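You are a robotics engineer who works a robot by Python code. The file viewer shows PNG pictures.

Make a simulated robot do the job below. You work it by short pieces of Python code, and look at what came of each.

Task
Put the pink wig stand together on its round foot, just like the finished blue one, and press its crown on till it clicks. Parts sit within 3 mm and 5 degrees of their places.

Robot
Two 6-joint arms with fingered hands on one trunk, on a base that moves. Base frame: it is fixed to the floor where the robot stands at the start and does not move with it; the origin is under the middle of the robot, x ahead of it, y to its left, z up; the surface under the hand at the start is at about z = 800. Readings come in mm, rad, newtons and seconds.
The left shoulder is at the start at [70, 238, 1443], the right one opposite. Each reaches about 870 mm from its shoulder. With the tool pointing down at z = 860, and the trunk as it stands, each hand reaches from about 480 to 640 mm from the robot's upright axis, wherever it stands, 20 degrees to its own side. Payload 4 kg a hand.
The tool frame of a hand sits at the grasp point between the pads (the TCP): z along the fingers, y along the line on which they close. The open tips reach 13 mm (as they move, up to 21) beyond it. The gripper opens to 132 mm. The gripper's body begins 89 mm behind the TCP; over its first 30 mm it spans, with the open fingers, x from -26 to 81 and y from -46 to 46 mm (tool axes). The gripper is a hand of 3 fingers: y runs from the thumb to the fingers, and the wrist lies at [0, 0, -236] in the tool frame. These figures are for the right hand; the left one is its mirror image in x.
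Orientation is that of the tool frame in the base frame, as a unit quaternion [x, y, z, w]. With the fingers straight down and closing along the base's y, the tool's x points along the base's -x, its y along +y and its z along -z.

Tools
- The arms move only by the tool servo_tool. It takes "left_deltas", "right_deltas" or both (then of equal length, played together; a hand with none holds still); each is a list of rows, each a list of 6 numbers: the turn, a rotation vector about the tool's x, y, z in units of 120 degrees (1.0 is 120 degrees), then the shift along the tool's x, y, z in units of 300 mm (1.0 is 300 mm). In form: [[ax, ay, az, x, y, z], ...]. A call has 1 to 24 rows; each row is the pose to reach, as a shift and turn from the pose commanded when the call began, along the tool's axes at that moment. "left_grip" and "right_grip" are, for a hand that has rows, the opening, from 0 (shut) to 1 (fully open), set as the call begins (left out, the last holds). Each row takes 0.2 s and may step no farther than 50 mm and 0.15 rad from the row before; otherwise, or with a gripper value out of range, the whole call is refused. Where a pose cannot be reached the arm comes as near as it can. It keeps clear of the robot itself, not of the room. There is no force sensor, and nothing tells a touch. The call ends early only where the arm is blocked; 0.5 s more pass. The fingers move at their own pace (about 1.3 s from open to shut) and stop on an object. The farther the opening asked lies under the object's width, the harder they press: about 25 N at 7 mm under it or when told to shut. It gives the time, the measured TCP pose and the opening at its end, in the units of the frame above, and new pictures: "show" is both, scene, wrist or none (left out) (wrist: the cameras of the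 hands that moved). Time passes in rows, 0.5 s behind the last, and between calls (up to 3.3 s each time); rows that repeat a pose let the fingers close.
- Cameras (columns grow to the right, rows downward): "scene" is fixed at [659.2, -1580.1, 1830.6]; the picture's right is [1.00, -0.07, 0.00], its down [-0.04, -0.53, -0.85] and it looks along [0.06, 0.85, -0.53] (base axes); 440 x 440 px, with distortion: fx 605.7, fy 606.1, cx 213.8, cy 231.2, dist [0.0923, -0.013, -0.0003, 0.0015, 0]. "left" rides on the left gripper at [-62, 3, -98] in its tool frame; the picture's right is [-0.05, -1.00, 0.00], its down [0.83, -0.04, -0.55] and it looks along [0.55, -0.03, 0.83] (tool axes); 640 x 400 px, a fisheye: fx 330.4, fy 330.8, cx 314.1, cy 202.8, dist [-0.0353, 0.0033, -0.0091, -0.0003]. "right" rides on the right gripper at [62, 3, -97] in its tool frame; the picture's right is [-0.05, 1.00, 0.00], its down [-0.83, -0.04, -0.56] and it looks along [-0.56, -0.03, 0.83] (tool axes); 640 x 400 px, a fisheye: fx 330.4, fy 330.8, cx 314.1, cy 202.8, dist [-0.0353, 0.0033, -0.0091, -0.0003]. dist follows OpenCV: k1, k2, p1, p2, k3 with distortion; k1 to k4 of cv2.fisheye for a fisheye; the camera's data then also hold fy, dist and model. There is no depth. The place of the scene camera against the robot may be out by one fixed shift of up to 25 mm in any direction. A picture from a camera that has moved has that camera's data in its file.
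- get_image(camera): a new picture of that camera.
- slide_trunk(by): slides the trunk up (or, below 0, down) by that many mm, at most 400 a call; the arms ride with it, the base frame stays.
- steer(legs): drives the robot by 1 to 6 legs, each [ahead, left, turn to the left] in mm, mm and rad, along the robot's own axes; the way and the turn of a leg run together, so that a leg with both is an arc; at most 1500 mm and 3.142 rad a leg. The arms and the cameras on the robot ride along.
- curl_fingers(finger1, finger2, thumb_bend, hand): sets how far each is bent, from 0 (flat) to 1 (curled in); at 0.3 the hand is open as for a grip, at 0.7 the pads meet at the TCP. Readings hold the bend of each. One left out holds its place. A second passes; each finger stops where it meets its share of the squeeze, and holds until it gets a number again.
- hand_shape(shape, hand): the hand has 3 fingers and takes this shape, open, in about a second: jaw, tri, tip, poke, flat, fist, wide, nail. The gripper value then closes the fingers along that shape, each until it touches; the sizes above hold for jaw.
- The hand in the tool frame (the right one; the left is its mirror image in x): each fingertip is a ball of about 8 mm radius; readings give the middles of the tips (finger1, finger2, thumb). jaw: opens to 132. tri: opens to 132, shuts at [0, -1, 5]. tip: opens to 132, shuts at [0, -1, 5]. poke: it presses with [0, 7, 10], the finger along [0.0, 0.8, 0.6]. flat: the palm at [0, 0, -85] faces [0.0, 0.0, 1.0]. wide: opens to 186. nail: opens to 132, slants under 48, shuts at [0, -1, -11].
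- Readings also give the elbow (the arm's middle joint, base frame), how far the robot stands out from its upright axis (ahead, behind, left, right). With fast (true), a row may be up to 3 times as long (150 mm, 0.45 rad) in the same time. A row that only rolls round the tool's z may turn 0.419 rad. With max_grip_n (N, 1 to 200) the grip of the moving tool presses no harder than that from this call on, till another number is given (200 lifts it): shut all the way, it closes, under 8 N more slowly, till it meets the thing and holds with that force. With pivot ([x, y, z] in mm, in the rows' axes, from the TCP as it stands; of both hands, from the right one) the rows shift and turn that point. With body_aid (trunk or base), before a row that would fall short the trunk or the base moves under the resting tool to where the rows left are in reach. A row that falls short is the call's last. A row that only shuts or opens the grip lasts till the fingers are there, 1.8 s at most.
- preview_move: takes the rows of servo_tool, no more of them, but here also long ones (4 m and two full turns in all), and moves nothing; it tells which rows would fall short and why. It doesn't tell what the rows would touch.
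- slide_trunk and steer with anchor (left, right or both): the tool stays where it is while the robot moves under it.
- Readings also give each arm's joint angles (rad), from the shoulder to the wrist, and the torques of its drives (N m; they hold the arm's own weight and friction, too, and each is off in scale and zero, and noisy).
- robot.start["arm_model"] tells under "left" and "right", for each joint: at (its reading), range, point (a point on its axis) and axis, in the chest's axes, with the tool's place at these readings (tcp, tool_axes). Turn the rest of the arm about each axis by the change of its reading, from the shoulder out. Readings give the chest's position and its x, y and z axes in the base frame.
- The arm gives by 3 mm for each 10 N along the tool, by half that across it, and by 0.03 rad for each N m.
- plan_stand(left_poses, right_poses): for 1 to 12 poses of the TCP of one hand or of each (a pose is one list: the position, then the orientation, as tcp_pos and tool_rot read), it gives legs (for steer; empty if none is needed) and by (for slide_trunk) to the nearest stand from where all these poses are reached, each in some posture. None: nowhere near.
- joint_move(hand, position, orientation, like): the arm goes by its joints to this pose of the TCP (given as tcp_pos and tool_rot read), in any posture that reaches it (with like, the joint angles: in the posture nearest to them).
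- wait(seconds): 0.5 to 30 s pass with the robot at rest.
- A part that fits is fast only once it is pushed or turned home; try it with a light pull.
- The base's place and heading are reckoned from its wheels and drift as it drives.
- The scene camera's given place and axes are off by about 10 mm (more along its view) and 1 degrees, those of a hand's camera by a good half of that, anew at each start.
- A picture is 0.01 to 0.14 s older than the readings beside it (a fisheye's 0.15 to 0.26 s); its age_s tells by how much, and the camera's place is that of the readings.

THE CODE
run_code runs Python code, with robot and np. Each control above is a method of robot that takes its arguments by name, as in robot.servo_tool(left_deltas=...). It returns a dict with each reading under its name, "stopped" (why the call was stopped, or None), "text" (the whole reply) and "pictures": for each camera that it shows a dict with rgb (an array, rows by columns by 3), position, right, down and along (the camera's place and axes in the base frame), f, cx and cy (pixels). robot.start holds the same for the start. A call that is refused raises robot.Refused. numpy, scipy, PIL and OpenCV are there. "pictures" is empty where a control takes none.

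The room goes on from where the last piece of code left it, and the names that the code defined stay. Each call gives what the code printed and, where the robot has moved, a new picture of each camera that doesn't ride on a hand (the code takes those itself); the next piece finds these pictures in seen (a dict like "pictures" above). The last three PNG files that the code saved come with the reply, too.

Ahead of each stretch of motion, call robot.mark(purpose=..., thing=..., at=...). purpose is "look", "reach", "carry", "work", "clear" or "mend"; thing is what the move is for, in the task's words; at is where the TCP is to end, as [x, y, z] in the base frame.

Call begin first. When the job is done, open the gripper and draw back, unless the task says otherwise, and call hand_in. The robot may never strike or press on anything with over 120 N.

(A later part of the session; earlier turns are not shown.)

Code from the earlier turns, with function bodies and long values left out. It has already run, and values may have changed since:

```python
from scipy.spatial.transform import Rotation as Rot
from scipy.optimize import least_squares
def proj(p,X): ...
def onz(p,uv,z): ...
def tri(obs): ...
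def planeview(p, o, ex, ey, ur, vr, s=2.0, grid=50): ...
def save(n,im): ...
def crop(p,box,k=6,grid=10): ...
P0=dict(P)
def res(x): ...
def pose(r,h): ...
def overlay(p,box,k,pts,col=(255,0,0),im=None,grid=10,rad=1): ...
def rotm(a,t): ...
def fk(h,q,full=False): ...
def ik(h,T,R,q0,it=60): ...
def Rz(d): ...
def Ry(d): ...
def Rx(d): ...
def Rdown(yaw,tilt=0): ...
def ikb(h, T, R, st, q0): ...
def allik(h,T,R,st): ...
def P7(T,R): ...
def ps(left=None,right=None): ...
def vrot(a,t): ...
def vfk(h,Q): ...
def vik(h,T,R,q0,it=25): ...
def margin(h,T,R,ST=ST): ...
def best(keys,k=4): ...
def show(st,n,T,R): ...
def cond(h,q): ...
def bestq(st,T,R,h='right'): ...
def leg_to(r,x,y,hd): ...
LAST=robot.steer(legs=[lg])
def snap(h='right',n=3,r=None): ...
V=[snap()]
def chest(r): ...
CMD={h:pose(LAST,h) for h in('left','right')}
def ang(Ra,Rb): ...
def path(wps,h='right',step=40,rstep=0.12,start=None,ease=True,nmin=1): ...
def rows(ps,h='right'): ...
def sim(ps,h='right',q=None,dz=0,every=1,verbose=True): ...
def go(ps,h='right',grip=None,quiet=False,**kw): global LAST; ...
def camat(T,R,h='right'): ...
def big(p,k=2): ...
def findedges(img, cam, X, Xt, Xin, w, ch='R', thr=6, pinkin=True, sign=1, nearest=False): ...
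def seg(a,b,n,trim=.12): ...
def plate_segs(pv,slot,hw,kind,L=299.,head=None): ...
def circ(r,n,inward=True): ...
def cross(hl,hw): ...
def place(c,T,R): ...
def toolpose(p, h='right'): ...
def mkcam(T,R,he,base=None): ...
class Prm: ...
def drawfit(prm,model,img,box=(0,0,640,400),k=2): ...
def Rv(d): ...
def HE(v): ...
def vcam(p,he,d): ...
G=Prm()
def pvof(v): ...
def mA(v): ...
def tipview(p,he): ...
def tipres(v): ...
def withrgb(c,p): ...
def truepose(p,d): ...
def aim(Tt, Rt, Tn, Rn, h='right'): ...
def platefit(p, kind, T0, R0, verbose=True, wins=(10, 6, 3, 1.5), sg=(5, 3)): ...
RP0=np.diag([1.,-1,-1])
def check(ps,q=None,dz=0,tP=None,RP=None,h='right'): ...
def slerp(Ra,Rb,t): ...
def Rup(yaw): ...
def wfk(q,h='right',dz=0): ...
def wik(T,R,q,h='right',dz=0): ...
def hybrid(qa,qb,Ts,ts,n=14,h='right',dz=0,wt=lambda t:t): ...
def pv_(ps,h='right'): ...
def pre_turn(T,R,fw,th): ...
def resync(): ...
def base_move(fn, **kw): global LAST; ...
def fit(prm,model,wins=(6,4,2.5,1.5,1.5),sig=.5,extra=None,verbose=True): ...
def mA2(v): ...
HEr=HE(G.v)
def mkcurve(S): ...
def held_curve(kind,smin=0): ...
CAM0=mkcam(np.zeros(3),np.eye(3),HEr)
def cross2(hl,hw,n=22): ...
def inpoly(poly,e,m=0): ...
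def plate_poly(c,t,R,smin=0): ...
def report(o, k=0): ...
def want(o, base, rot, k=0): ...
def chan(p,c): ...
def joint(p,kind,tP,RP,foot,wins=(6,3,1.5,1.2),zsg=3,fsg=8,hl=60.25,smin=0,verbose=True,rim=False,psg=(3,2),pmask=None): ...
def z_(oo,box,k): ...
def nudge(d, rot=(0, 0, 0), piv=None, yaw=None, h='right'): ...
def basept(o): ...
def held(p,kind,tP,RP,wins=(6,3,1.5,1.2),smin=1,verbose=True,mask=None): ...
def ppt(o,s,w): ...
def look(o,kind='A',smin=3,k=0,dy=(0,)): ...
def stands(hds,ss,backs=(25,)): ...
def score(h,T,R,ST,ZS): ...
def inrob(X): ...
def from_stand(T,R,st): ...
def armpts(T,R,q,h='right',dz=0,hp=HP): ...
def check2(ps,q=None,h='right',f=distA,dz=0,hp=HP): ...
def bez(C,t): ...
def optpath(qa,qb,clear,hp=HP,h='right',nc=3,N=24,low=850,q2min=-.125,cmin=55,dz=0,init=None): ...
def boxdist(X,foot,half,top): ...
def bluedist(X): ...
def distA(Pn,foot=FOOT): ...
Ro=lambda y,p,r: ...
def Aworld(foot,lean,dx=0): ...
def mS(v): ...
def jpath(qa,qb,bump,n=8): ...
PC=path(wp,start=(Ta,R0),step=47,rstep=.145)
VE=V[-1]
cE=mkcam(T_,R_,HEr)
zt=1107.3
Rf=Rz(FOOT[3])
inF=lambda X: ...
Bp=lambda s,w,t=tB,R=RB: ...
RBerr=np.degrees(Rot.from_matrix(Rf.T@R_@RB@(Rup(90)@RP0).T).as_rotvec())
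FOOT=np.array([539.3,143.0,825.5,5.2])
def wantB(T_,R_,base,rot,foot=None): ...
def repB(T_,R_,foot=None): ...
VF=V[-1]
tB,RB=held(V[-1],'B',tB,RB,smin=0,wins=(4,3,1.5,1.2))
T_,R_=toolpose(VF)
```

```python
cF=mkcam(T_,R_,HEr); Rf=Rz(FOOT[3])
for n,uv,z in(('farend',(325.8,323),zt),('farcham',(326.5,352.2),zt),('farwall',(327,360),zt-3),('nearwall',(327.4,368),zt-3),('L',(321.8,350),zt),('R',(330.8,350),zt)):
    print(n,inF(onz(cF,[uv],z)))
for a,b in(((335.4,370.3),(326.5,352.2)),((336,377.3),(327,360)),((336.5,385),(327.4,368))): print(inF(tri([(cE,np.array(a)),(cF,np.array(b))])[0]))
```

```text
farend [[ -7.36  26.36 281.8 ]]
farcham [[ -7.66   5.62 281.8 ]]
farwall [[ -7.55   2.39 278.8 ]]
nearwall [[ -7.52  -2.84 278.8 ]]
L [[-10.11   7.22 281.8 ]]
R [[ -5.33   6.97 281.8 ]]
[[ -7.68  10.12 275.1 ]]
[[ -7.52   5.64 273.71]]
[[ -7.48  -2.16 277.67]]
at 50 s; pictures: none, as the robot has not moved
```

```python
robot.mark(purpose='work',thing='second pink plate down over the first, into the foot',at=[539,140,897])
def Bline(z,lean,y=-0.2): return wantB(T_,R_,[-(z+9)*np.tan(np.radians(lean)),y,z],[0,-lean,0])
ps_=[Bline(z,l) for z,l in((282,1.45),(274,1.45),(262,1.4),(246,1.4),(228,1.35))]
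go(ps_); V.append(snap()); print(LAST['right_joint torques'],LAST['right_fingertips'])
tB,RB=held(V[-1],'B',tB,RB,smin=0,wins=(4,3,1.5,1.2)); T_,R_=toolpose(V[-1]); repB(T_,R_)
save('a.png',big(V[-1])); save('b.png',crop(V[-1],(260,200,400,400),6,10))
```

```text
t 51.0 stopped None {"right joints allow a turn about the tool's z of": [2.443, -3.491]} tcp [ 531.2  137.8 1143.8] err [-3.91 -0.61  0.18] rot [ 0.41 -0.07  0.13] gap 43.2 chestz 1348.6
[12.41, 2.12, -0.73, 5.35, 0.43, 0.54, 0.06] [[11.7, 30.3, 4.7], [-11.5, 28.8, 5.5], [-0.6, -29.0, 4.1]]
held t [-91.53  -0.05  -7.56] r [ 1.05 -3.86 -0.97] n 140 rms 0.24
B base [ -6.56  -0.28 226.29] s150 [-10.64  -0.46 376.23] corners [-66.54  -0.22 224.66] [ 53.42  -0.35 227.92] rot [ 0.07 -1.56 -0.06]
at 51 s; pictures: scene, a.png, b.png
```

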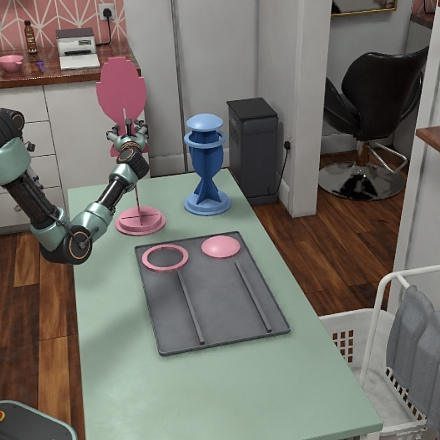

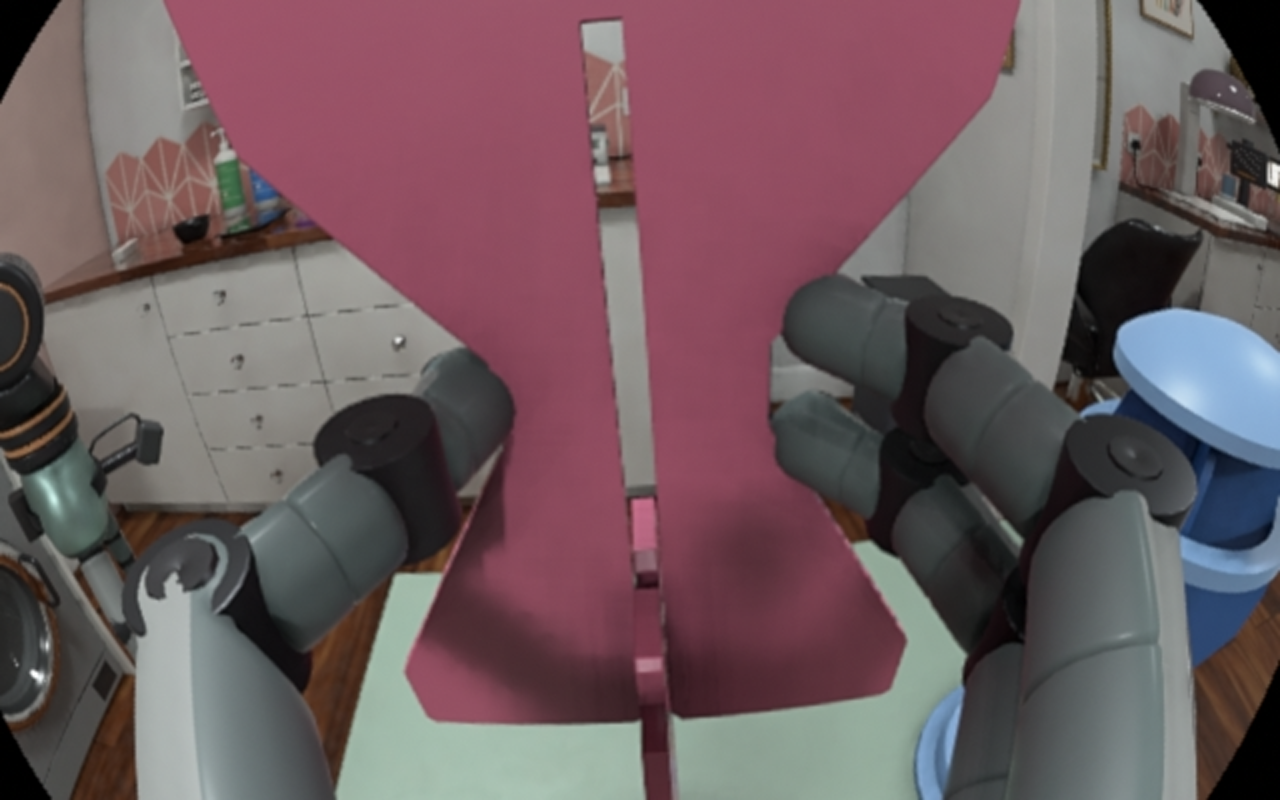

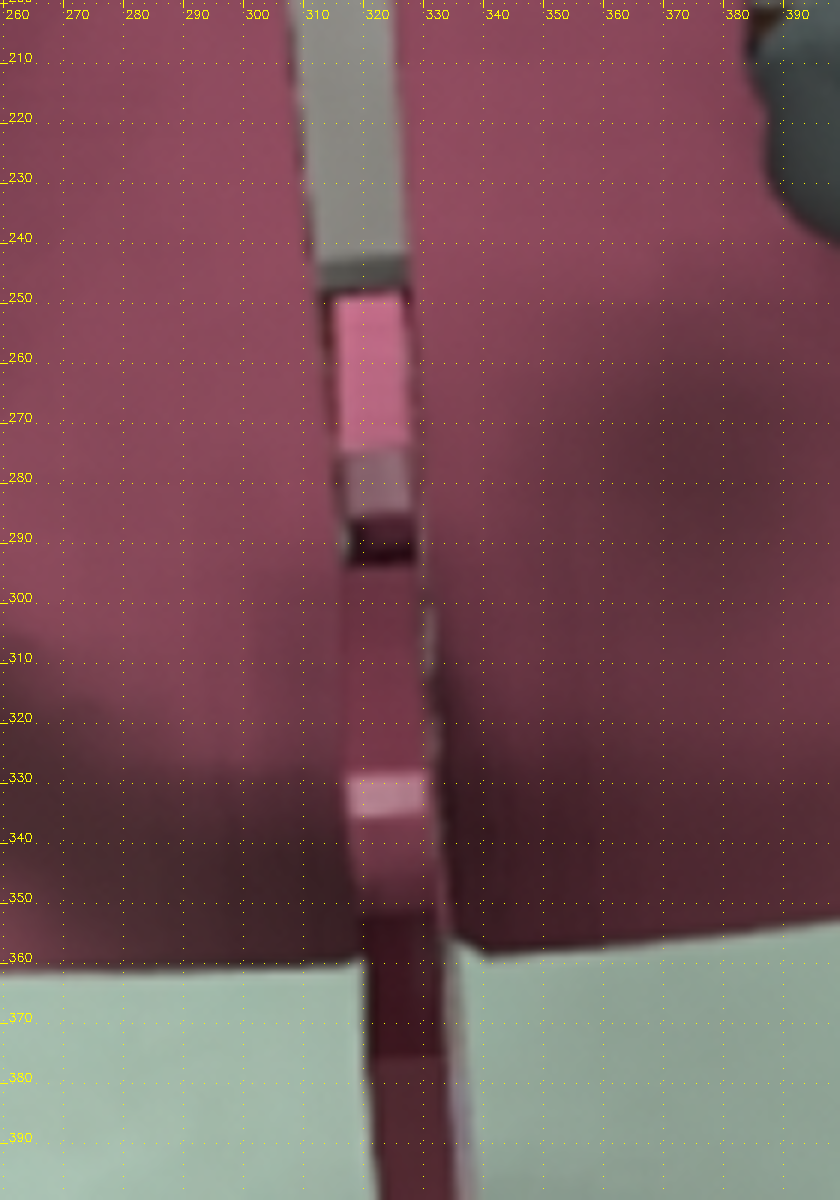

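```python
cG=mkcam(T_,R_,HEr)
for n,uv,z in(('farend',(320.8,248.5),zt),('farcham',(321.8,274.6),zt),('farwall',(322.3,285.2),zt-3),('near',(323,293.5),zt)): print(n,inF(onz(cG,[uv],z)))
for a,b in(((326.5,352.2),(321.8,274.6)),((327,360),(322.3,285.2))): print(inF(tri([(cF,np.array(a)),(cG,np.array(b))])[0]))
ps_=[Bline(z,l) for z,l in((218,1.35),(200,1.3),(180,1.3),(162,1.25),(149,1.25),(142,1.25))]
go(ps_); V.append(snap()); print(LAST['right_joint torques'],LAST['right_fingertips'])
tB,RB=held(V[-1],'B',tB,RB,smin=0,wins=(4,3,1.5,1.2)); T_,R_=toolpose(V[-1]); repB(T_,R_)
save('a.png',big(V[-1]))
```

```text
farend [[ -8.28  18.53 281.8 ]]
farcham [[ -8.32   1.7  281.8 ]]
farwall [[ -8.31  -1.24 278.8 ]]
near [[ -8.17  -8.79 281.8 ]]
[[ -7.97  11.7  272.74]]
[[ -7.9    8.16 269.72]]
t 52.7 stopped None {"right joints allow a turn about the tool's z of": [2.793, -2.967]} tcp [ 536.5  140.5 1061.3] err [-2.34  1.56  1.96] rot [-0.18 -0.17  0.07] gap 43.1 chestz 1348.6
[12.24, 2.51, -0.52, 6.09, 0.46, 0.18, 0.01] [[11.7, 30.3, 4.7], [-11.5, 28.8, 5.5], [-0.6, -29.0, 4.1]]
held t [-91.66  -0.24  -6.55] r [ 0.85 -3.26 -0.98] n 136 rms 0.19
B base [ -2.6    1.53 143.56] s150 [ -6.12   1.29 293.52] corners [-62.59   1.81 142.15] [ 57.38   1.25 144.97] rot [ 0.1  -1.35 -0.27]
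at 53 s; pictures: scene, a.png
```

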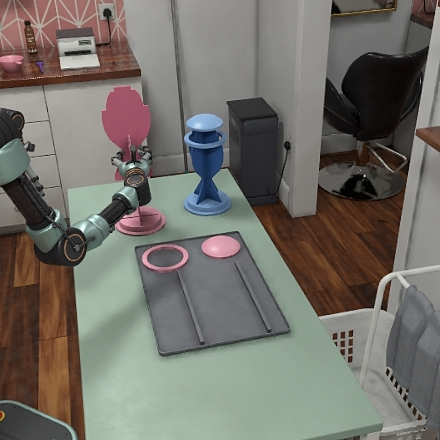

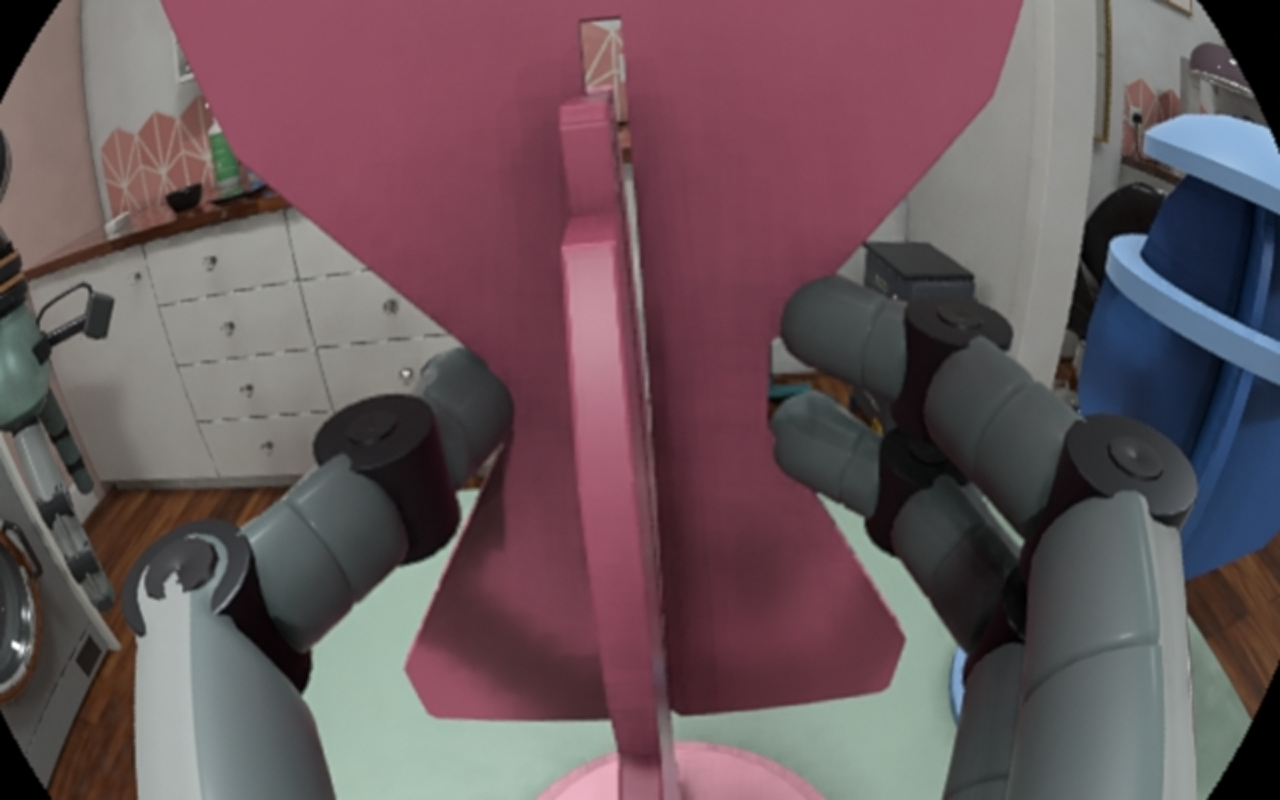

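```python
VH=V[-1]; v=G.v; T9,R9=toolpose(P0['right']); Rb=Rz(v['base0'][2])
c9=withrgb(mkcam(Rb@(T9-[700,-200,0])+[700,-200,0]+[v['base0'][0],v['base0'][1]+10,0]+v['d9'][:3],Rv(v['d9'][3:])@Rb@R9,HEr),P0['right'])
Ra_=Rz(v['A'][2]+180); oA=np.r_[v['A'][:2],v['zp']]
save('a.png',planeview(c9,oA,Ra_[:,1],-Ra_[:,0],(-80,80),(-310,-220),8,5))
save('b.png',np.hstack([crop(VH,(265,0,335,140),7,10),crop(VH,(280,260,350,400),7,10)]))
```

```text
at 53 s; pictures: a.png, b.png
```

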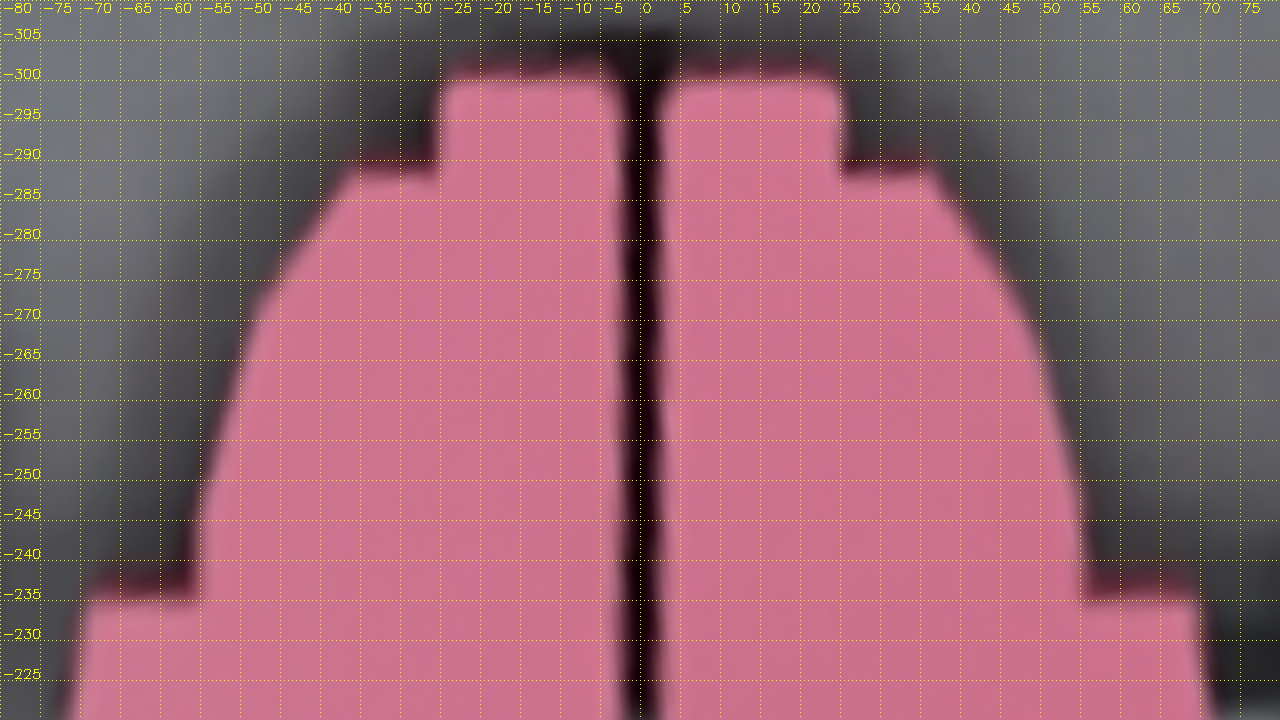

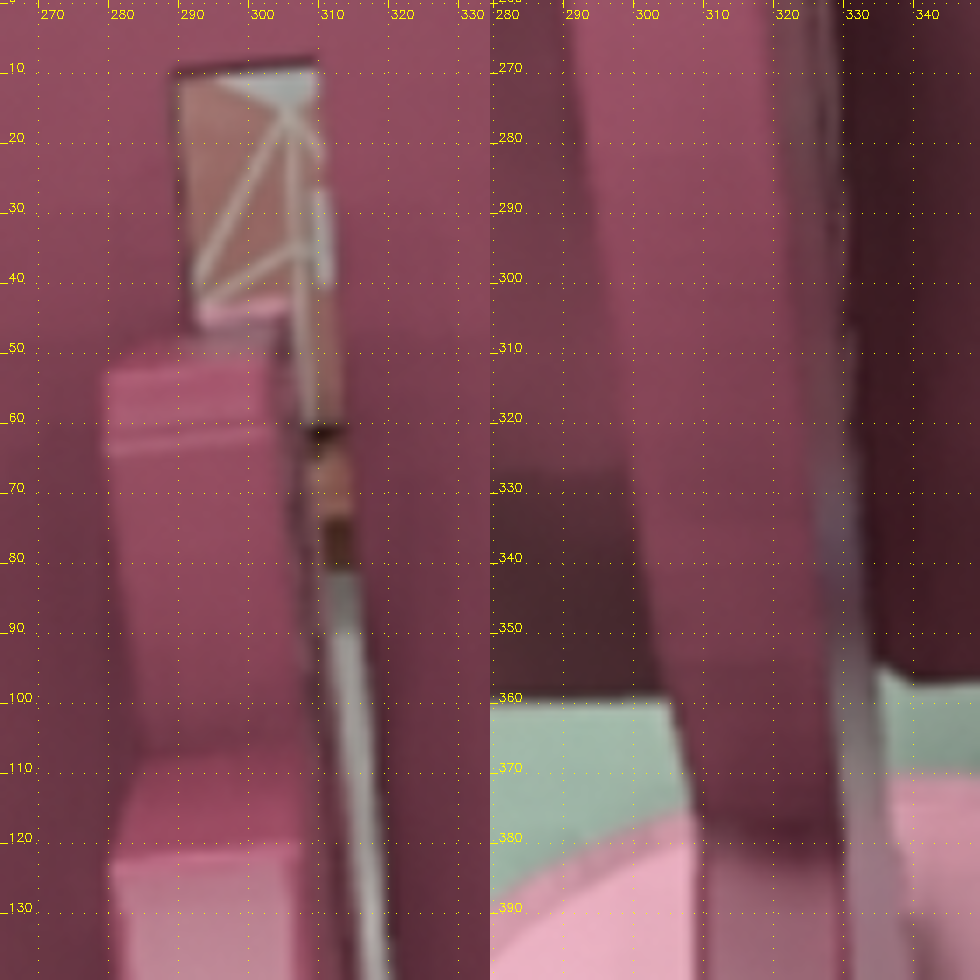

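```python
cH=mkcam(T_,R_,HEr); Rf=Rz(FOOT[3])
obsA=[((288,-36),(293.5,121.7)),((288,-25),(296,107)),((235,-55),(319.5,380.5)),((300,23.5),(299.5,42.3))]
def rA(x): return np.concatenate([proj(cH,FOOT[:3]+Rf@[x[0]+x[3]*(s-18)/100,x[1]+w,x[2]+s-18])[0]-uv for (s,w),uv in obsA])
s=least_squares(rA,np.zeros(4)); print(s.x,s.fun)
print(inF(onz(cH,[(337,370.5),(308,375),(280,387)],FOOT[2]-20)))
```

```text
[ 2.25  0.41  1.18 -3.53] [ 0.26 -0.11  0.28  0.14 -0.12  0.02 -0.77 -0.06]
[[  6.27  86.48 -20.  ]
 [-23.96  82.3  -20.  ]
 [-52.47  67.59 -20.  ]]
at 53 s; pictures: none, as the robot has not moved
```

```python
FOOT[:3]+=Rz(FOOT[3])@[0,0.6,0.8]
ps_=[Bline(z,l,0) for z,l in((138,1.4),(133,1.4),(128,1.35),(123,1.3),(116,1.3),(106,1.25),(96,1.2))]
go(ps_); V.append(snap()); print(LAST['right_joint torques'],LAST['right_fingertips'])
tB,RB=held(V[-1],'B',tB,RB,smin=0,wins=(4,3,1.5,1.2)); T_,R_=toolpose(V[-1]); repB(T_,R_)
save('a.png',big(V[-1]))
```

```text
t 54.6 stopped None {"right joints allow a turn about the tool's z of": [3.142, -2.793]} tcp [ 537.2  138.8 1015.4] err [-2.35  0.57  2.82] rot [-0.07 -0.42 -0.08] gap 43.1 chestz 1348.6
[12.8, 1.84, -0.36, 5.53, 0.64, -0.31, 0.11] [[11.7, 30.3, 4.7], [-11.5, 28.8, 5.5], [-0.6, -29.0, 4.1]]
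held t [-91.74   0.16  -6.54] r [ 0.85 -3.27 -1.22] n 132 rms 0.19
B base [-1.49 -0.62 97.  ] s150 [ -5.84  -0.76 246.94] corners [-61.46  -0.4   95.26] [58.48 -0.84 98.74] rot [ 0.06 -1.66 -0.21]
at 55 s; pictures: scene, a.png
```

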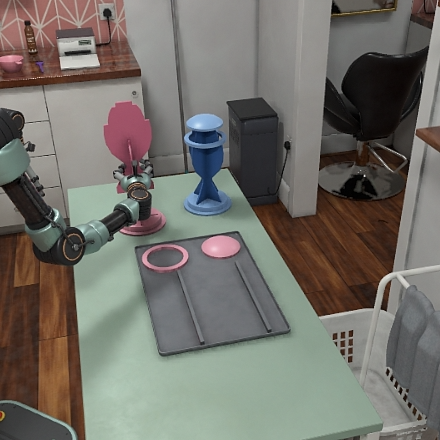

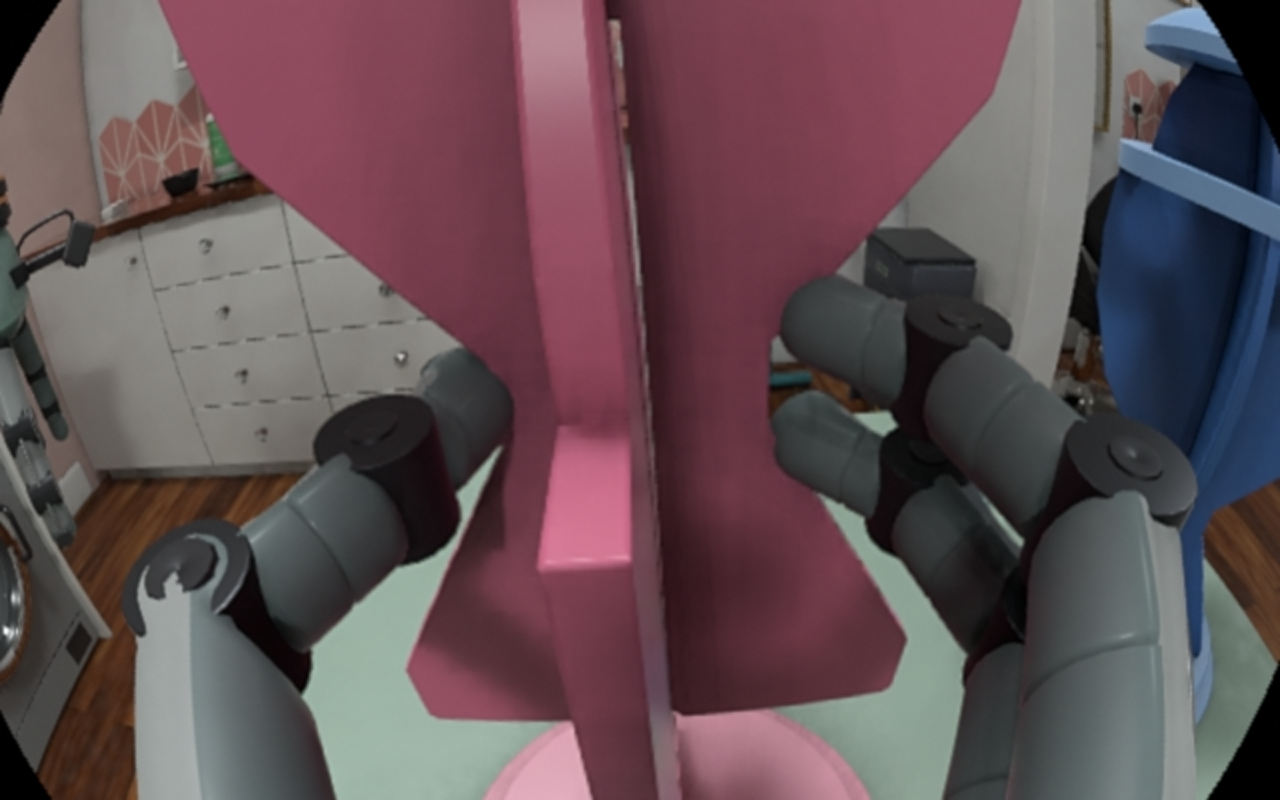

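```python
ps_=[Bline(z,l,-.3) for z,l in((88,1.25),(72,1.25),(56,1.25),(40,1.25),(27,1.25),(20,1.25))]
go(ps_); V.append(snap()); print(LAST['right_joint torques'],LAST['right_fingertips'])
tB,RB=held(V[-1],'B',tB,RB,smin=0,wins=(4,3,1.5,1.2)); T_,R_=toolpose(V[-1]); repB(T_,R_)
save('a.png',big(V[-1])); save('b.png',crop(V[-1],(190,300,490,400),5,0))
```

```text
t 56.3 stopped None {"right joints allow a turn about the tool's z of": [3.491, -2.443]} tcp [539.5 138.8 938.8] err [-1.53  0.02  3.21] rot [ 0.12 -0.26 -0.04] gap 43.1 chestz 1348.6
[12.54, 1.52, -0.55, 4.76, 0.53, -0.84, 0.15] [[12.1, 28.7, 5.4], [-11.8, 30.5, 4.9], [-0.6, -29.0, 4.1]]
held t [-91.78   1.51  -6.97] r [ 0.83 -3.54 -1.97] n 142 rms 0.17
B base [ 2.15 -0.61 20.74] s150 [ -2.77  -0.49 170.66] corners [-57.82  -0.7   18.77] [62.12 -0.51 22.71] rot [-0.05 -1.88  0.09]
at 56 s; pictures: scene, a.png, b.png
```

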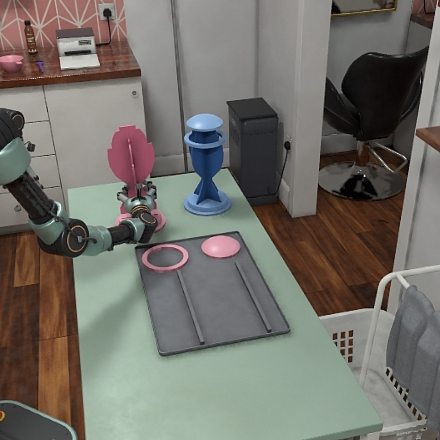

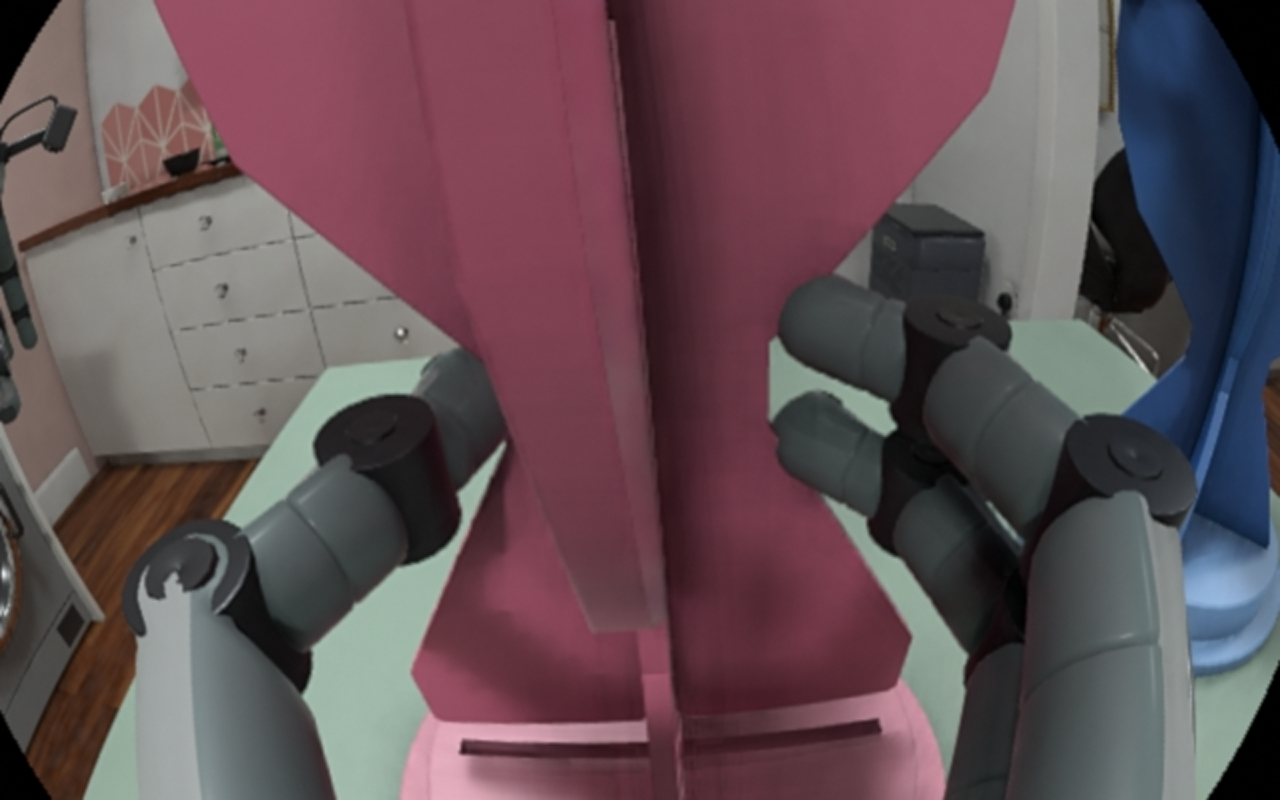

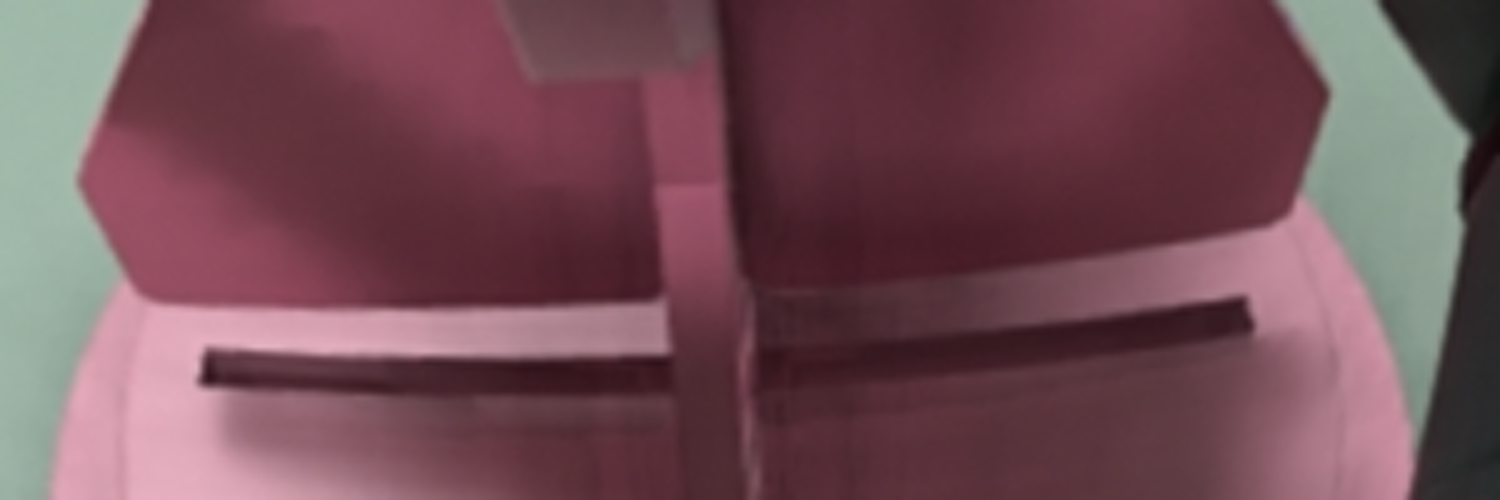

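```python
def jointB(p,tP,RP,foot,wins=(8,6,3,1.5,1.2),smin=0,psg=(3,2),rim=True,pm=None):
    T,R=toolpose(p); H=Prm(); H.add('t',tP,psg[0]); H.add('r',[0,0,0],psg[1]); H.add('foot',foot,[6,6,3,1.5]); H.add('d',[0,0],.25); H.add('bf',.12,.05); H.add('fr',69.15,.12)
    hc=held_curve('B',smin); cr=cross2(60.25,2.75); use=[False]; side=lambda e:(e[:,0]<312)|(e[:,0]>352)
    def m(v):
        Rw=Rv([*v['d'],0])@R; c=mkcam(T,Rw,HEr); Rp=Rv(v['r'])@RP; out=lambda e:side(e)&~inpoly(plate_poly(CAM0,v['t'],Rp,smin),e,2.5)
        M=[(p,CAM0,place(hc,v['t'],Rp),dict(ch='Y',sign=0,thr=4,mask=(lambda e:side(e)&pm(e)) if pm else side)),(p,c,place(cr,v['foot'][:3],Rz(v['foot'][3])),dict(ch='Y',b=v['bf'][0],mask=out,thr=6))]
        if use[0]: M.append((p,c,place(circ(v['fr'][0],200),v['foot'][:3],np.eye(3)),dict(ch='Y',mask=out,thr=2.5)))
        return M
    fit(H,m,wins=wins,sig=.25,verbose=False)
    if rim: use[0]=True; fit(H,m,wins=(2,1.2),sig=.25,verbose=False)
    v=H.v; o=dict(t=v['t'],R=Rv(v['r'])@RP,foot=v['foot'],T=T,Rw=Rv([*v['d'],0])@R,H=H,m=m,p=p); print('foot',v['foot'],'+-',H.sd['foot'],'d',v['d'],'t',v['t']); return o
for rim in(False,True):
    o=jointB(V[-1],tB,RB,FOOT+[2.5,0,0,0],rim=rim); report(o,1)
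save('a.png',drawfit(o['H'],o['m'],V[-1],(190,300,490,400),5))
```

```text
foot [543.11 140.52 826.78   4.94] +- [0.58 0.5  0.16 0.14] d [-0.01  0.03] t [-91.78   1.51  -6.98]
base mid [-0.11  1.48 20.26] corner+ [-0.48 61.44 18.32] corner- [  0.26 -58.49  22.19] top [  0.11  11.14 320.1 ] rot [-1.85  0.05  0.35] rms 0.15
foot [543.5  140.87 826.34   5.03] +- [0.53 0.48 0.17 0.13] d [ 0.03 -0.13] t [-91.78   1.51  -6.98]
base mid [-0.38  1.63 20.7 ] corner+ [-0.65 61.6  18.6 ] corner- [ -0.11 -58.33  22.81] top [ -0.28  12.16 320.52] rot [-2.01  0.02  0.26] rms 0.16
at 56 s; pictures: a.png
```

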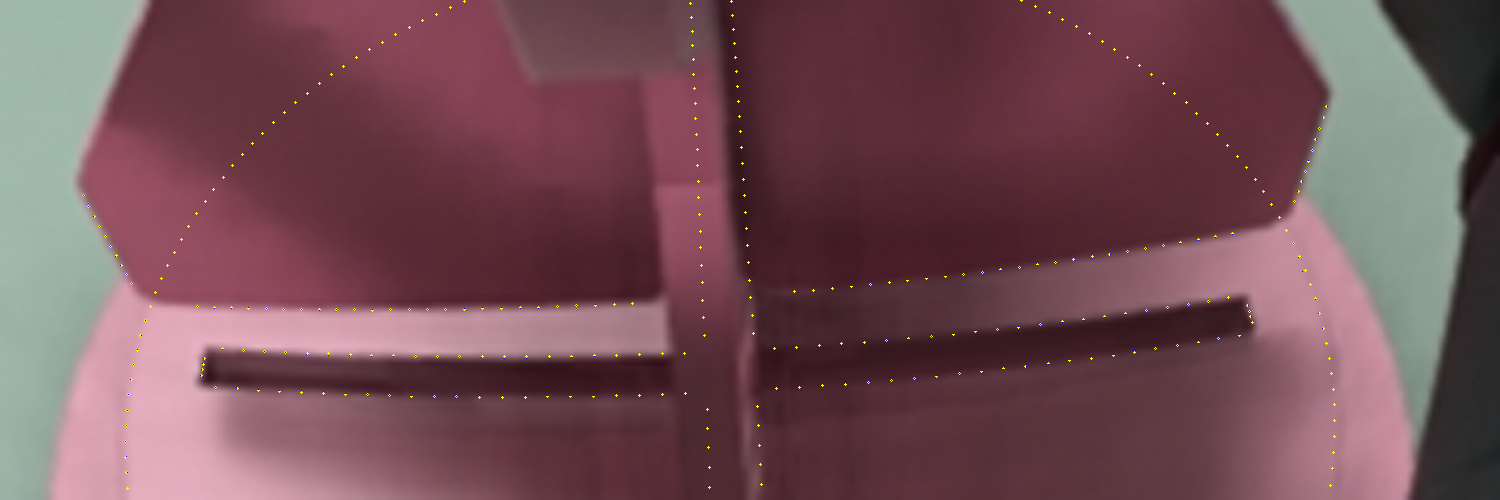

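```python
o_=dict(o); o_['foot']=np.array([543.3,140.7,826.55,4.98]); o_['t']=np.array([-91.7,0.1,-6.97]); o_['R']=Rv([0.83,-3.54,-1.15])@RP0
tgt=want(o_,[0,0.5,5],[-1.3,0,0],k=1); print(tgt[0]-CMD['right'][0])
a=(tgt[0]+[0,0,10],tgt[1])
go([a,(tgt[0]+[0,0,4],tgt[1]),tgt]); V.append(snap()); print(LAST['right_joint torques'],LAST['right_fingertips'])
tB,RB=held(V[-1],'B',o_['t'],o_['R'],smin=2,wins=(5,3,1.5,1.2))
o=jointB(V[-1],tB,RB,o_['foot'],smin=2,wins=(6,4,2,1.2),psg=(.05,.03)); report(o,1)
save('a.png',drawfit(o['H'],o['m'],V[-1],(190,300,490,400),5)); save('b.png',crop(V[-1],(190,300,490,400),5,0))
```

```text
[  2.13   0.37 -15.57]
t 57.1 stopped None {"right joints allow a turn about the tool's z of": [3.491, -2.443]} tcp [541.9 138.9 921.7] err [-1.26 -0.25  1.69] rot [ 0.14 -0.08 -0.12] gap 43.2 chestz 1348.6
[14.32, 1.16, -0.66, 5.12, 0.61, -0.64, -0.06] [[12.1, 28.7, 5.4], [-11.8, 30.5, 4.9], [-0.6, -29.0, 4.1]]
held t [-91.69   0.29  -6.93] r [ 0.79 -3.49 -1.29] n 89 rms 0.18
foot [543.03 140.58 822.31   4.91] +- [0.48 0.44 0.16 0.14] d [-0.02  0.01] t [-91.69   0.29  -6.93]
base mid [0.06 0.89 7.73] corner+ [ 0.17 60.88  6.56] corner- [ -0.04 -59.1    8.89] top [  0.14   6.7  307.67] rot [-1.11  0.01 -0.1 ] rms 0.21
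at 57 s; pictures: scene, a.png, b.png
```

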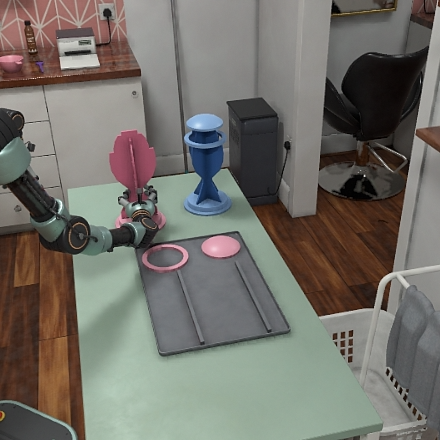

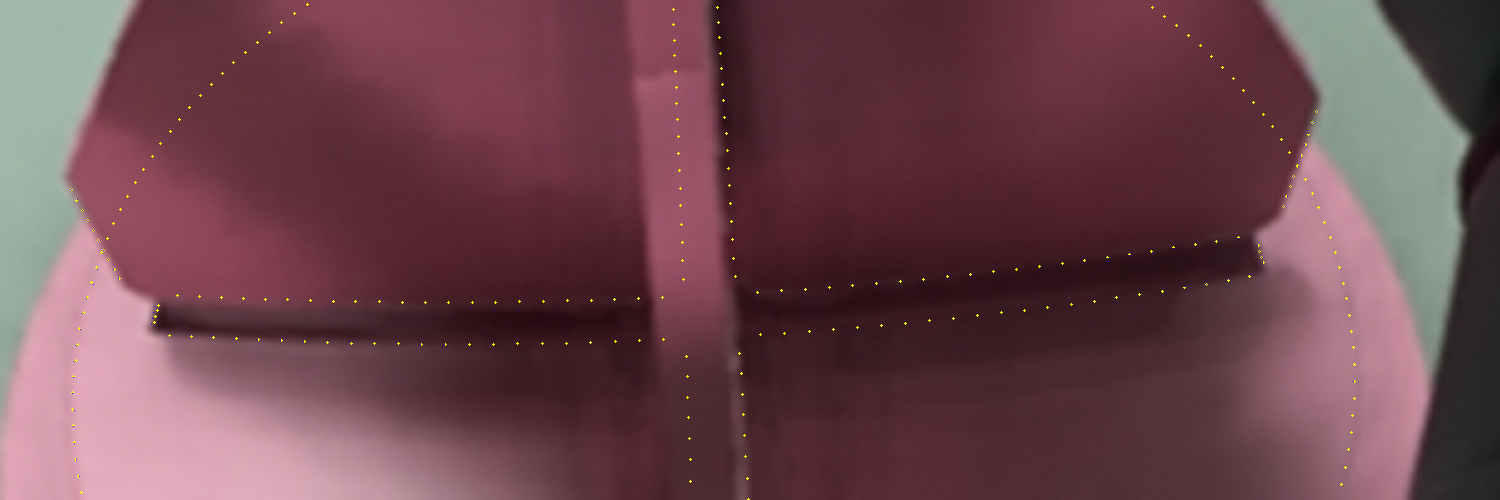

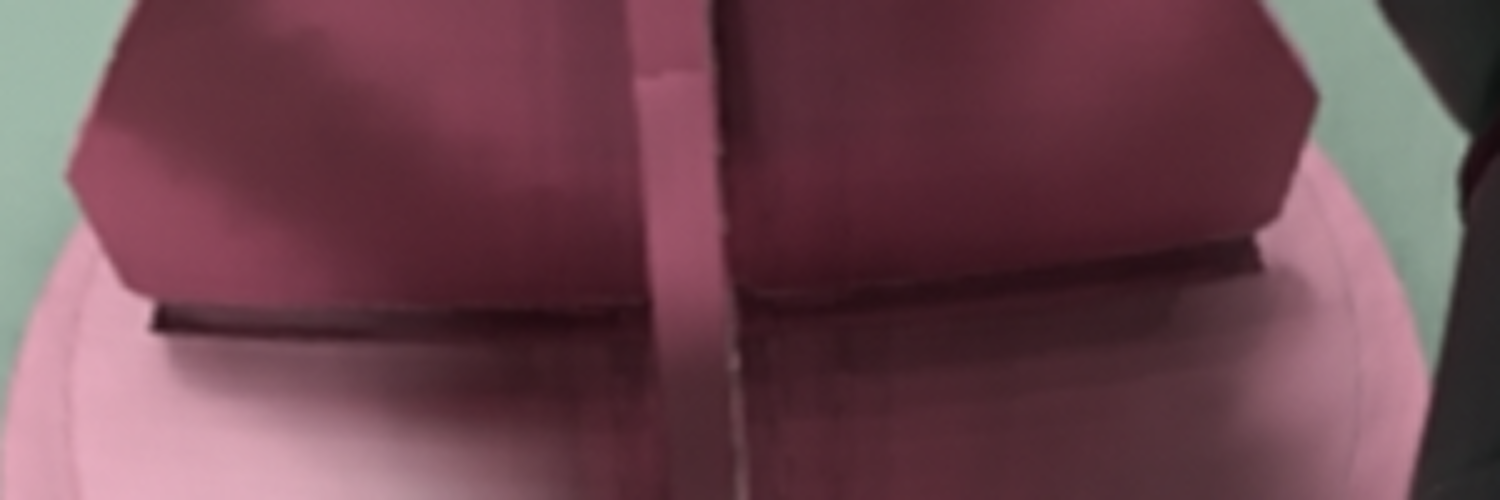

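```python
yw=o['foot'][3]+90
go([nudge([0,-.3,-3.5],yaw=yw),nudge([0,-.5,-6],yaw=yw),nudge([0,-.6,-8],yaw=yw),nudge([0,-.6,-10],yaw=yw)]); V.append(snap()); print(LAST['right_joint torques'],LAST['right_fingertips'])
tB,RB=held(V[-1],'B',tB,RB,smin=5,wins=(5,3,1.5,1.2))
o=jointB(V[-1],tB,RB,o['foot']+[0,0,2,0],smin=5,wins=(6,4,2,1.2),psg=(.05,.03)); report(o,1)
save('a.png',drawfit(o['H'],o['m'],V[-1],(190,300,490,400),5)); save('b.png',crop(V[-1],(190,300,490,400),5,0))
```

```text
t 58.3 stopped None {"right joints allow a turn about the tool's z of": [3.491, -2.269]} tcp [541.4 139.6 912.3] err [-2.36  0.4   2.29] rot [ 0.2  -0.02 -0.17] gap 43.2 chestz 1348.6
[14.55, 2.09, -0.53, 4.7, 0.66, -0.67, -0.09] [[12.1, 28.7, 5.4], [-11.8, 30.5, 4.9], [-0.6, -29.0, 4.1]]
held t [-91.66   0.12  -6.78] r [ 0.82 -3.35 -1.2 ] n 92 rms 0.20
foot [543.97 129.58 824.33  -2.03] +- [0.5  0.47 0.25 0.34] d [ 0.   -0.12] t [-91.66   0.12  -6.78]
base mid [10.64  2.68 -3.93] corner+ [ 3.47 62.24 -5.04] corner- [ 17.81 -56.88  -2.82] top [  8.91   8.08 296.02] rot [-1.05 -0.27  6.87] rms 0.22
at 58 s; pictures: scene, a.png, b.png
```

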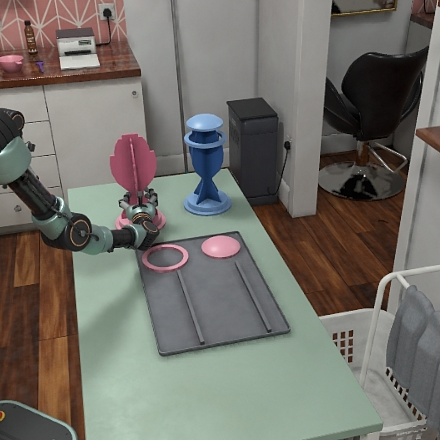

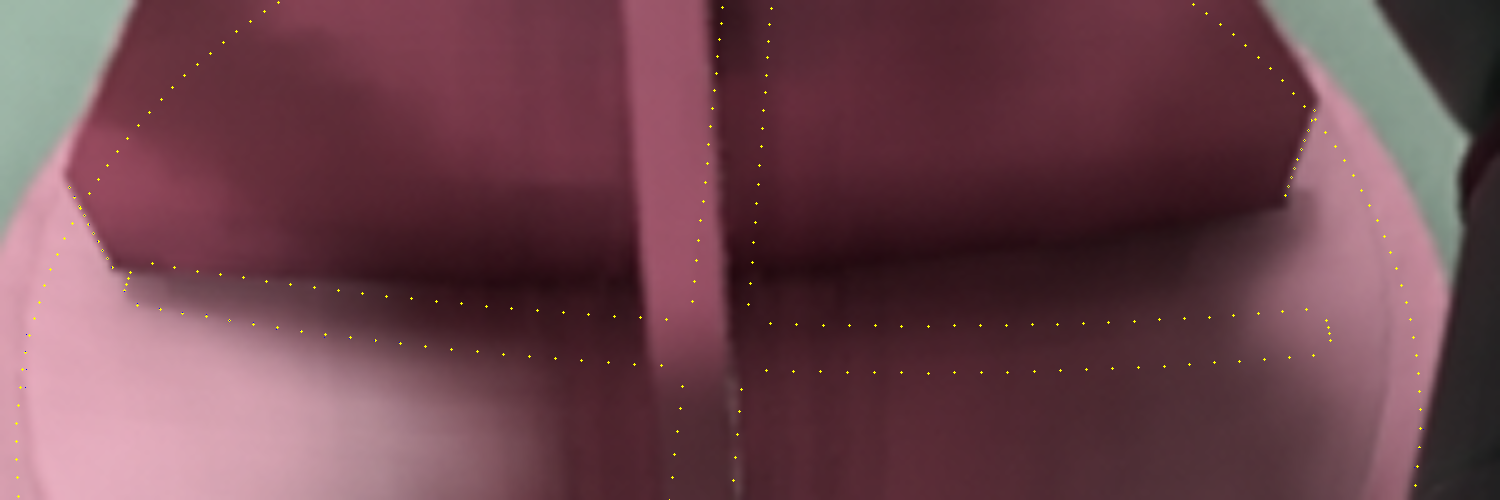

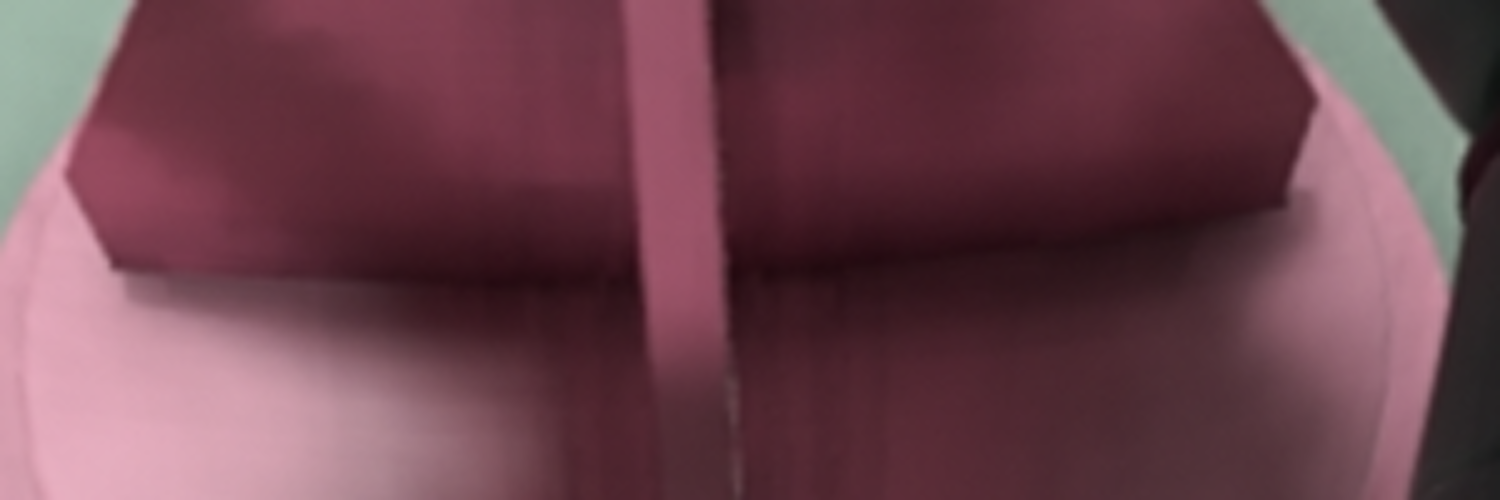

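```python
pv0=np.array([543.2,140.6,818.]); yw=4.95+90
go([nudge([0,0,-3],[.5,0,0],pv0,yw),nudge([0,0,-7],[1.0,0,0],pv0,yw),nudge([0,0,-11],[1.0,0,0],pv0,yw),nudge([0,0,-15],[1.0,0,0],pv0,yw),nudge([0,0,-18],[1.0,0,0],pv0,yw)])
V.append(snap()); print(LAST['right_joint torques'],LAST['right_fingertips'])
save('a.png',big(V[-1])); save('b.png',crop(V[-1],(190,290,490,390),5,0))
```

```text
t 59.7 stopped None {"right joints allow a turn about the tool's z of": [3.665, -2.269]} tcp [542.7 140.  898.5] err [-2.66  0.66  6.51] rot [ 0.72 -0.43 -0.05] gap 43.2 chestz 1348.7
[9.14, 1.31, -0.52, 1.87, -0.56, 0.81, 0.02] [[12.1, 28.7, 5.4], [-11.8, 30.5, 4.9], [-0.6, -29.0, 4.1]]
at 60 s; pictures: scene, a.png, b.png
```

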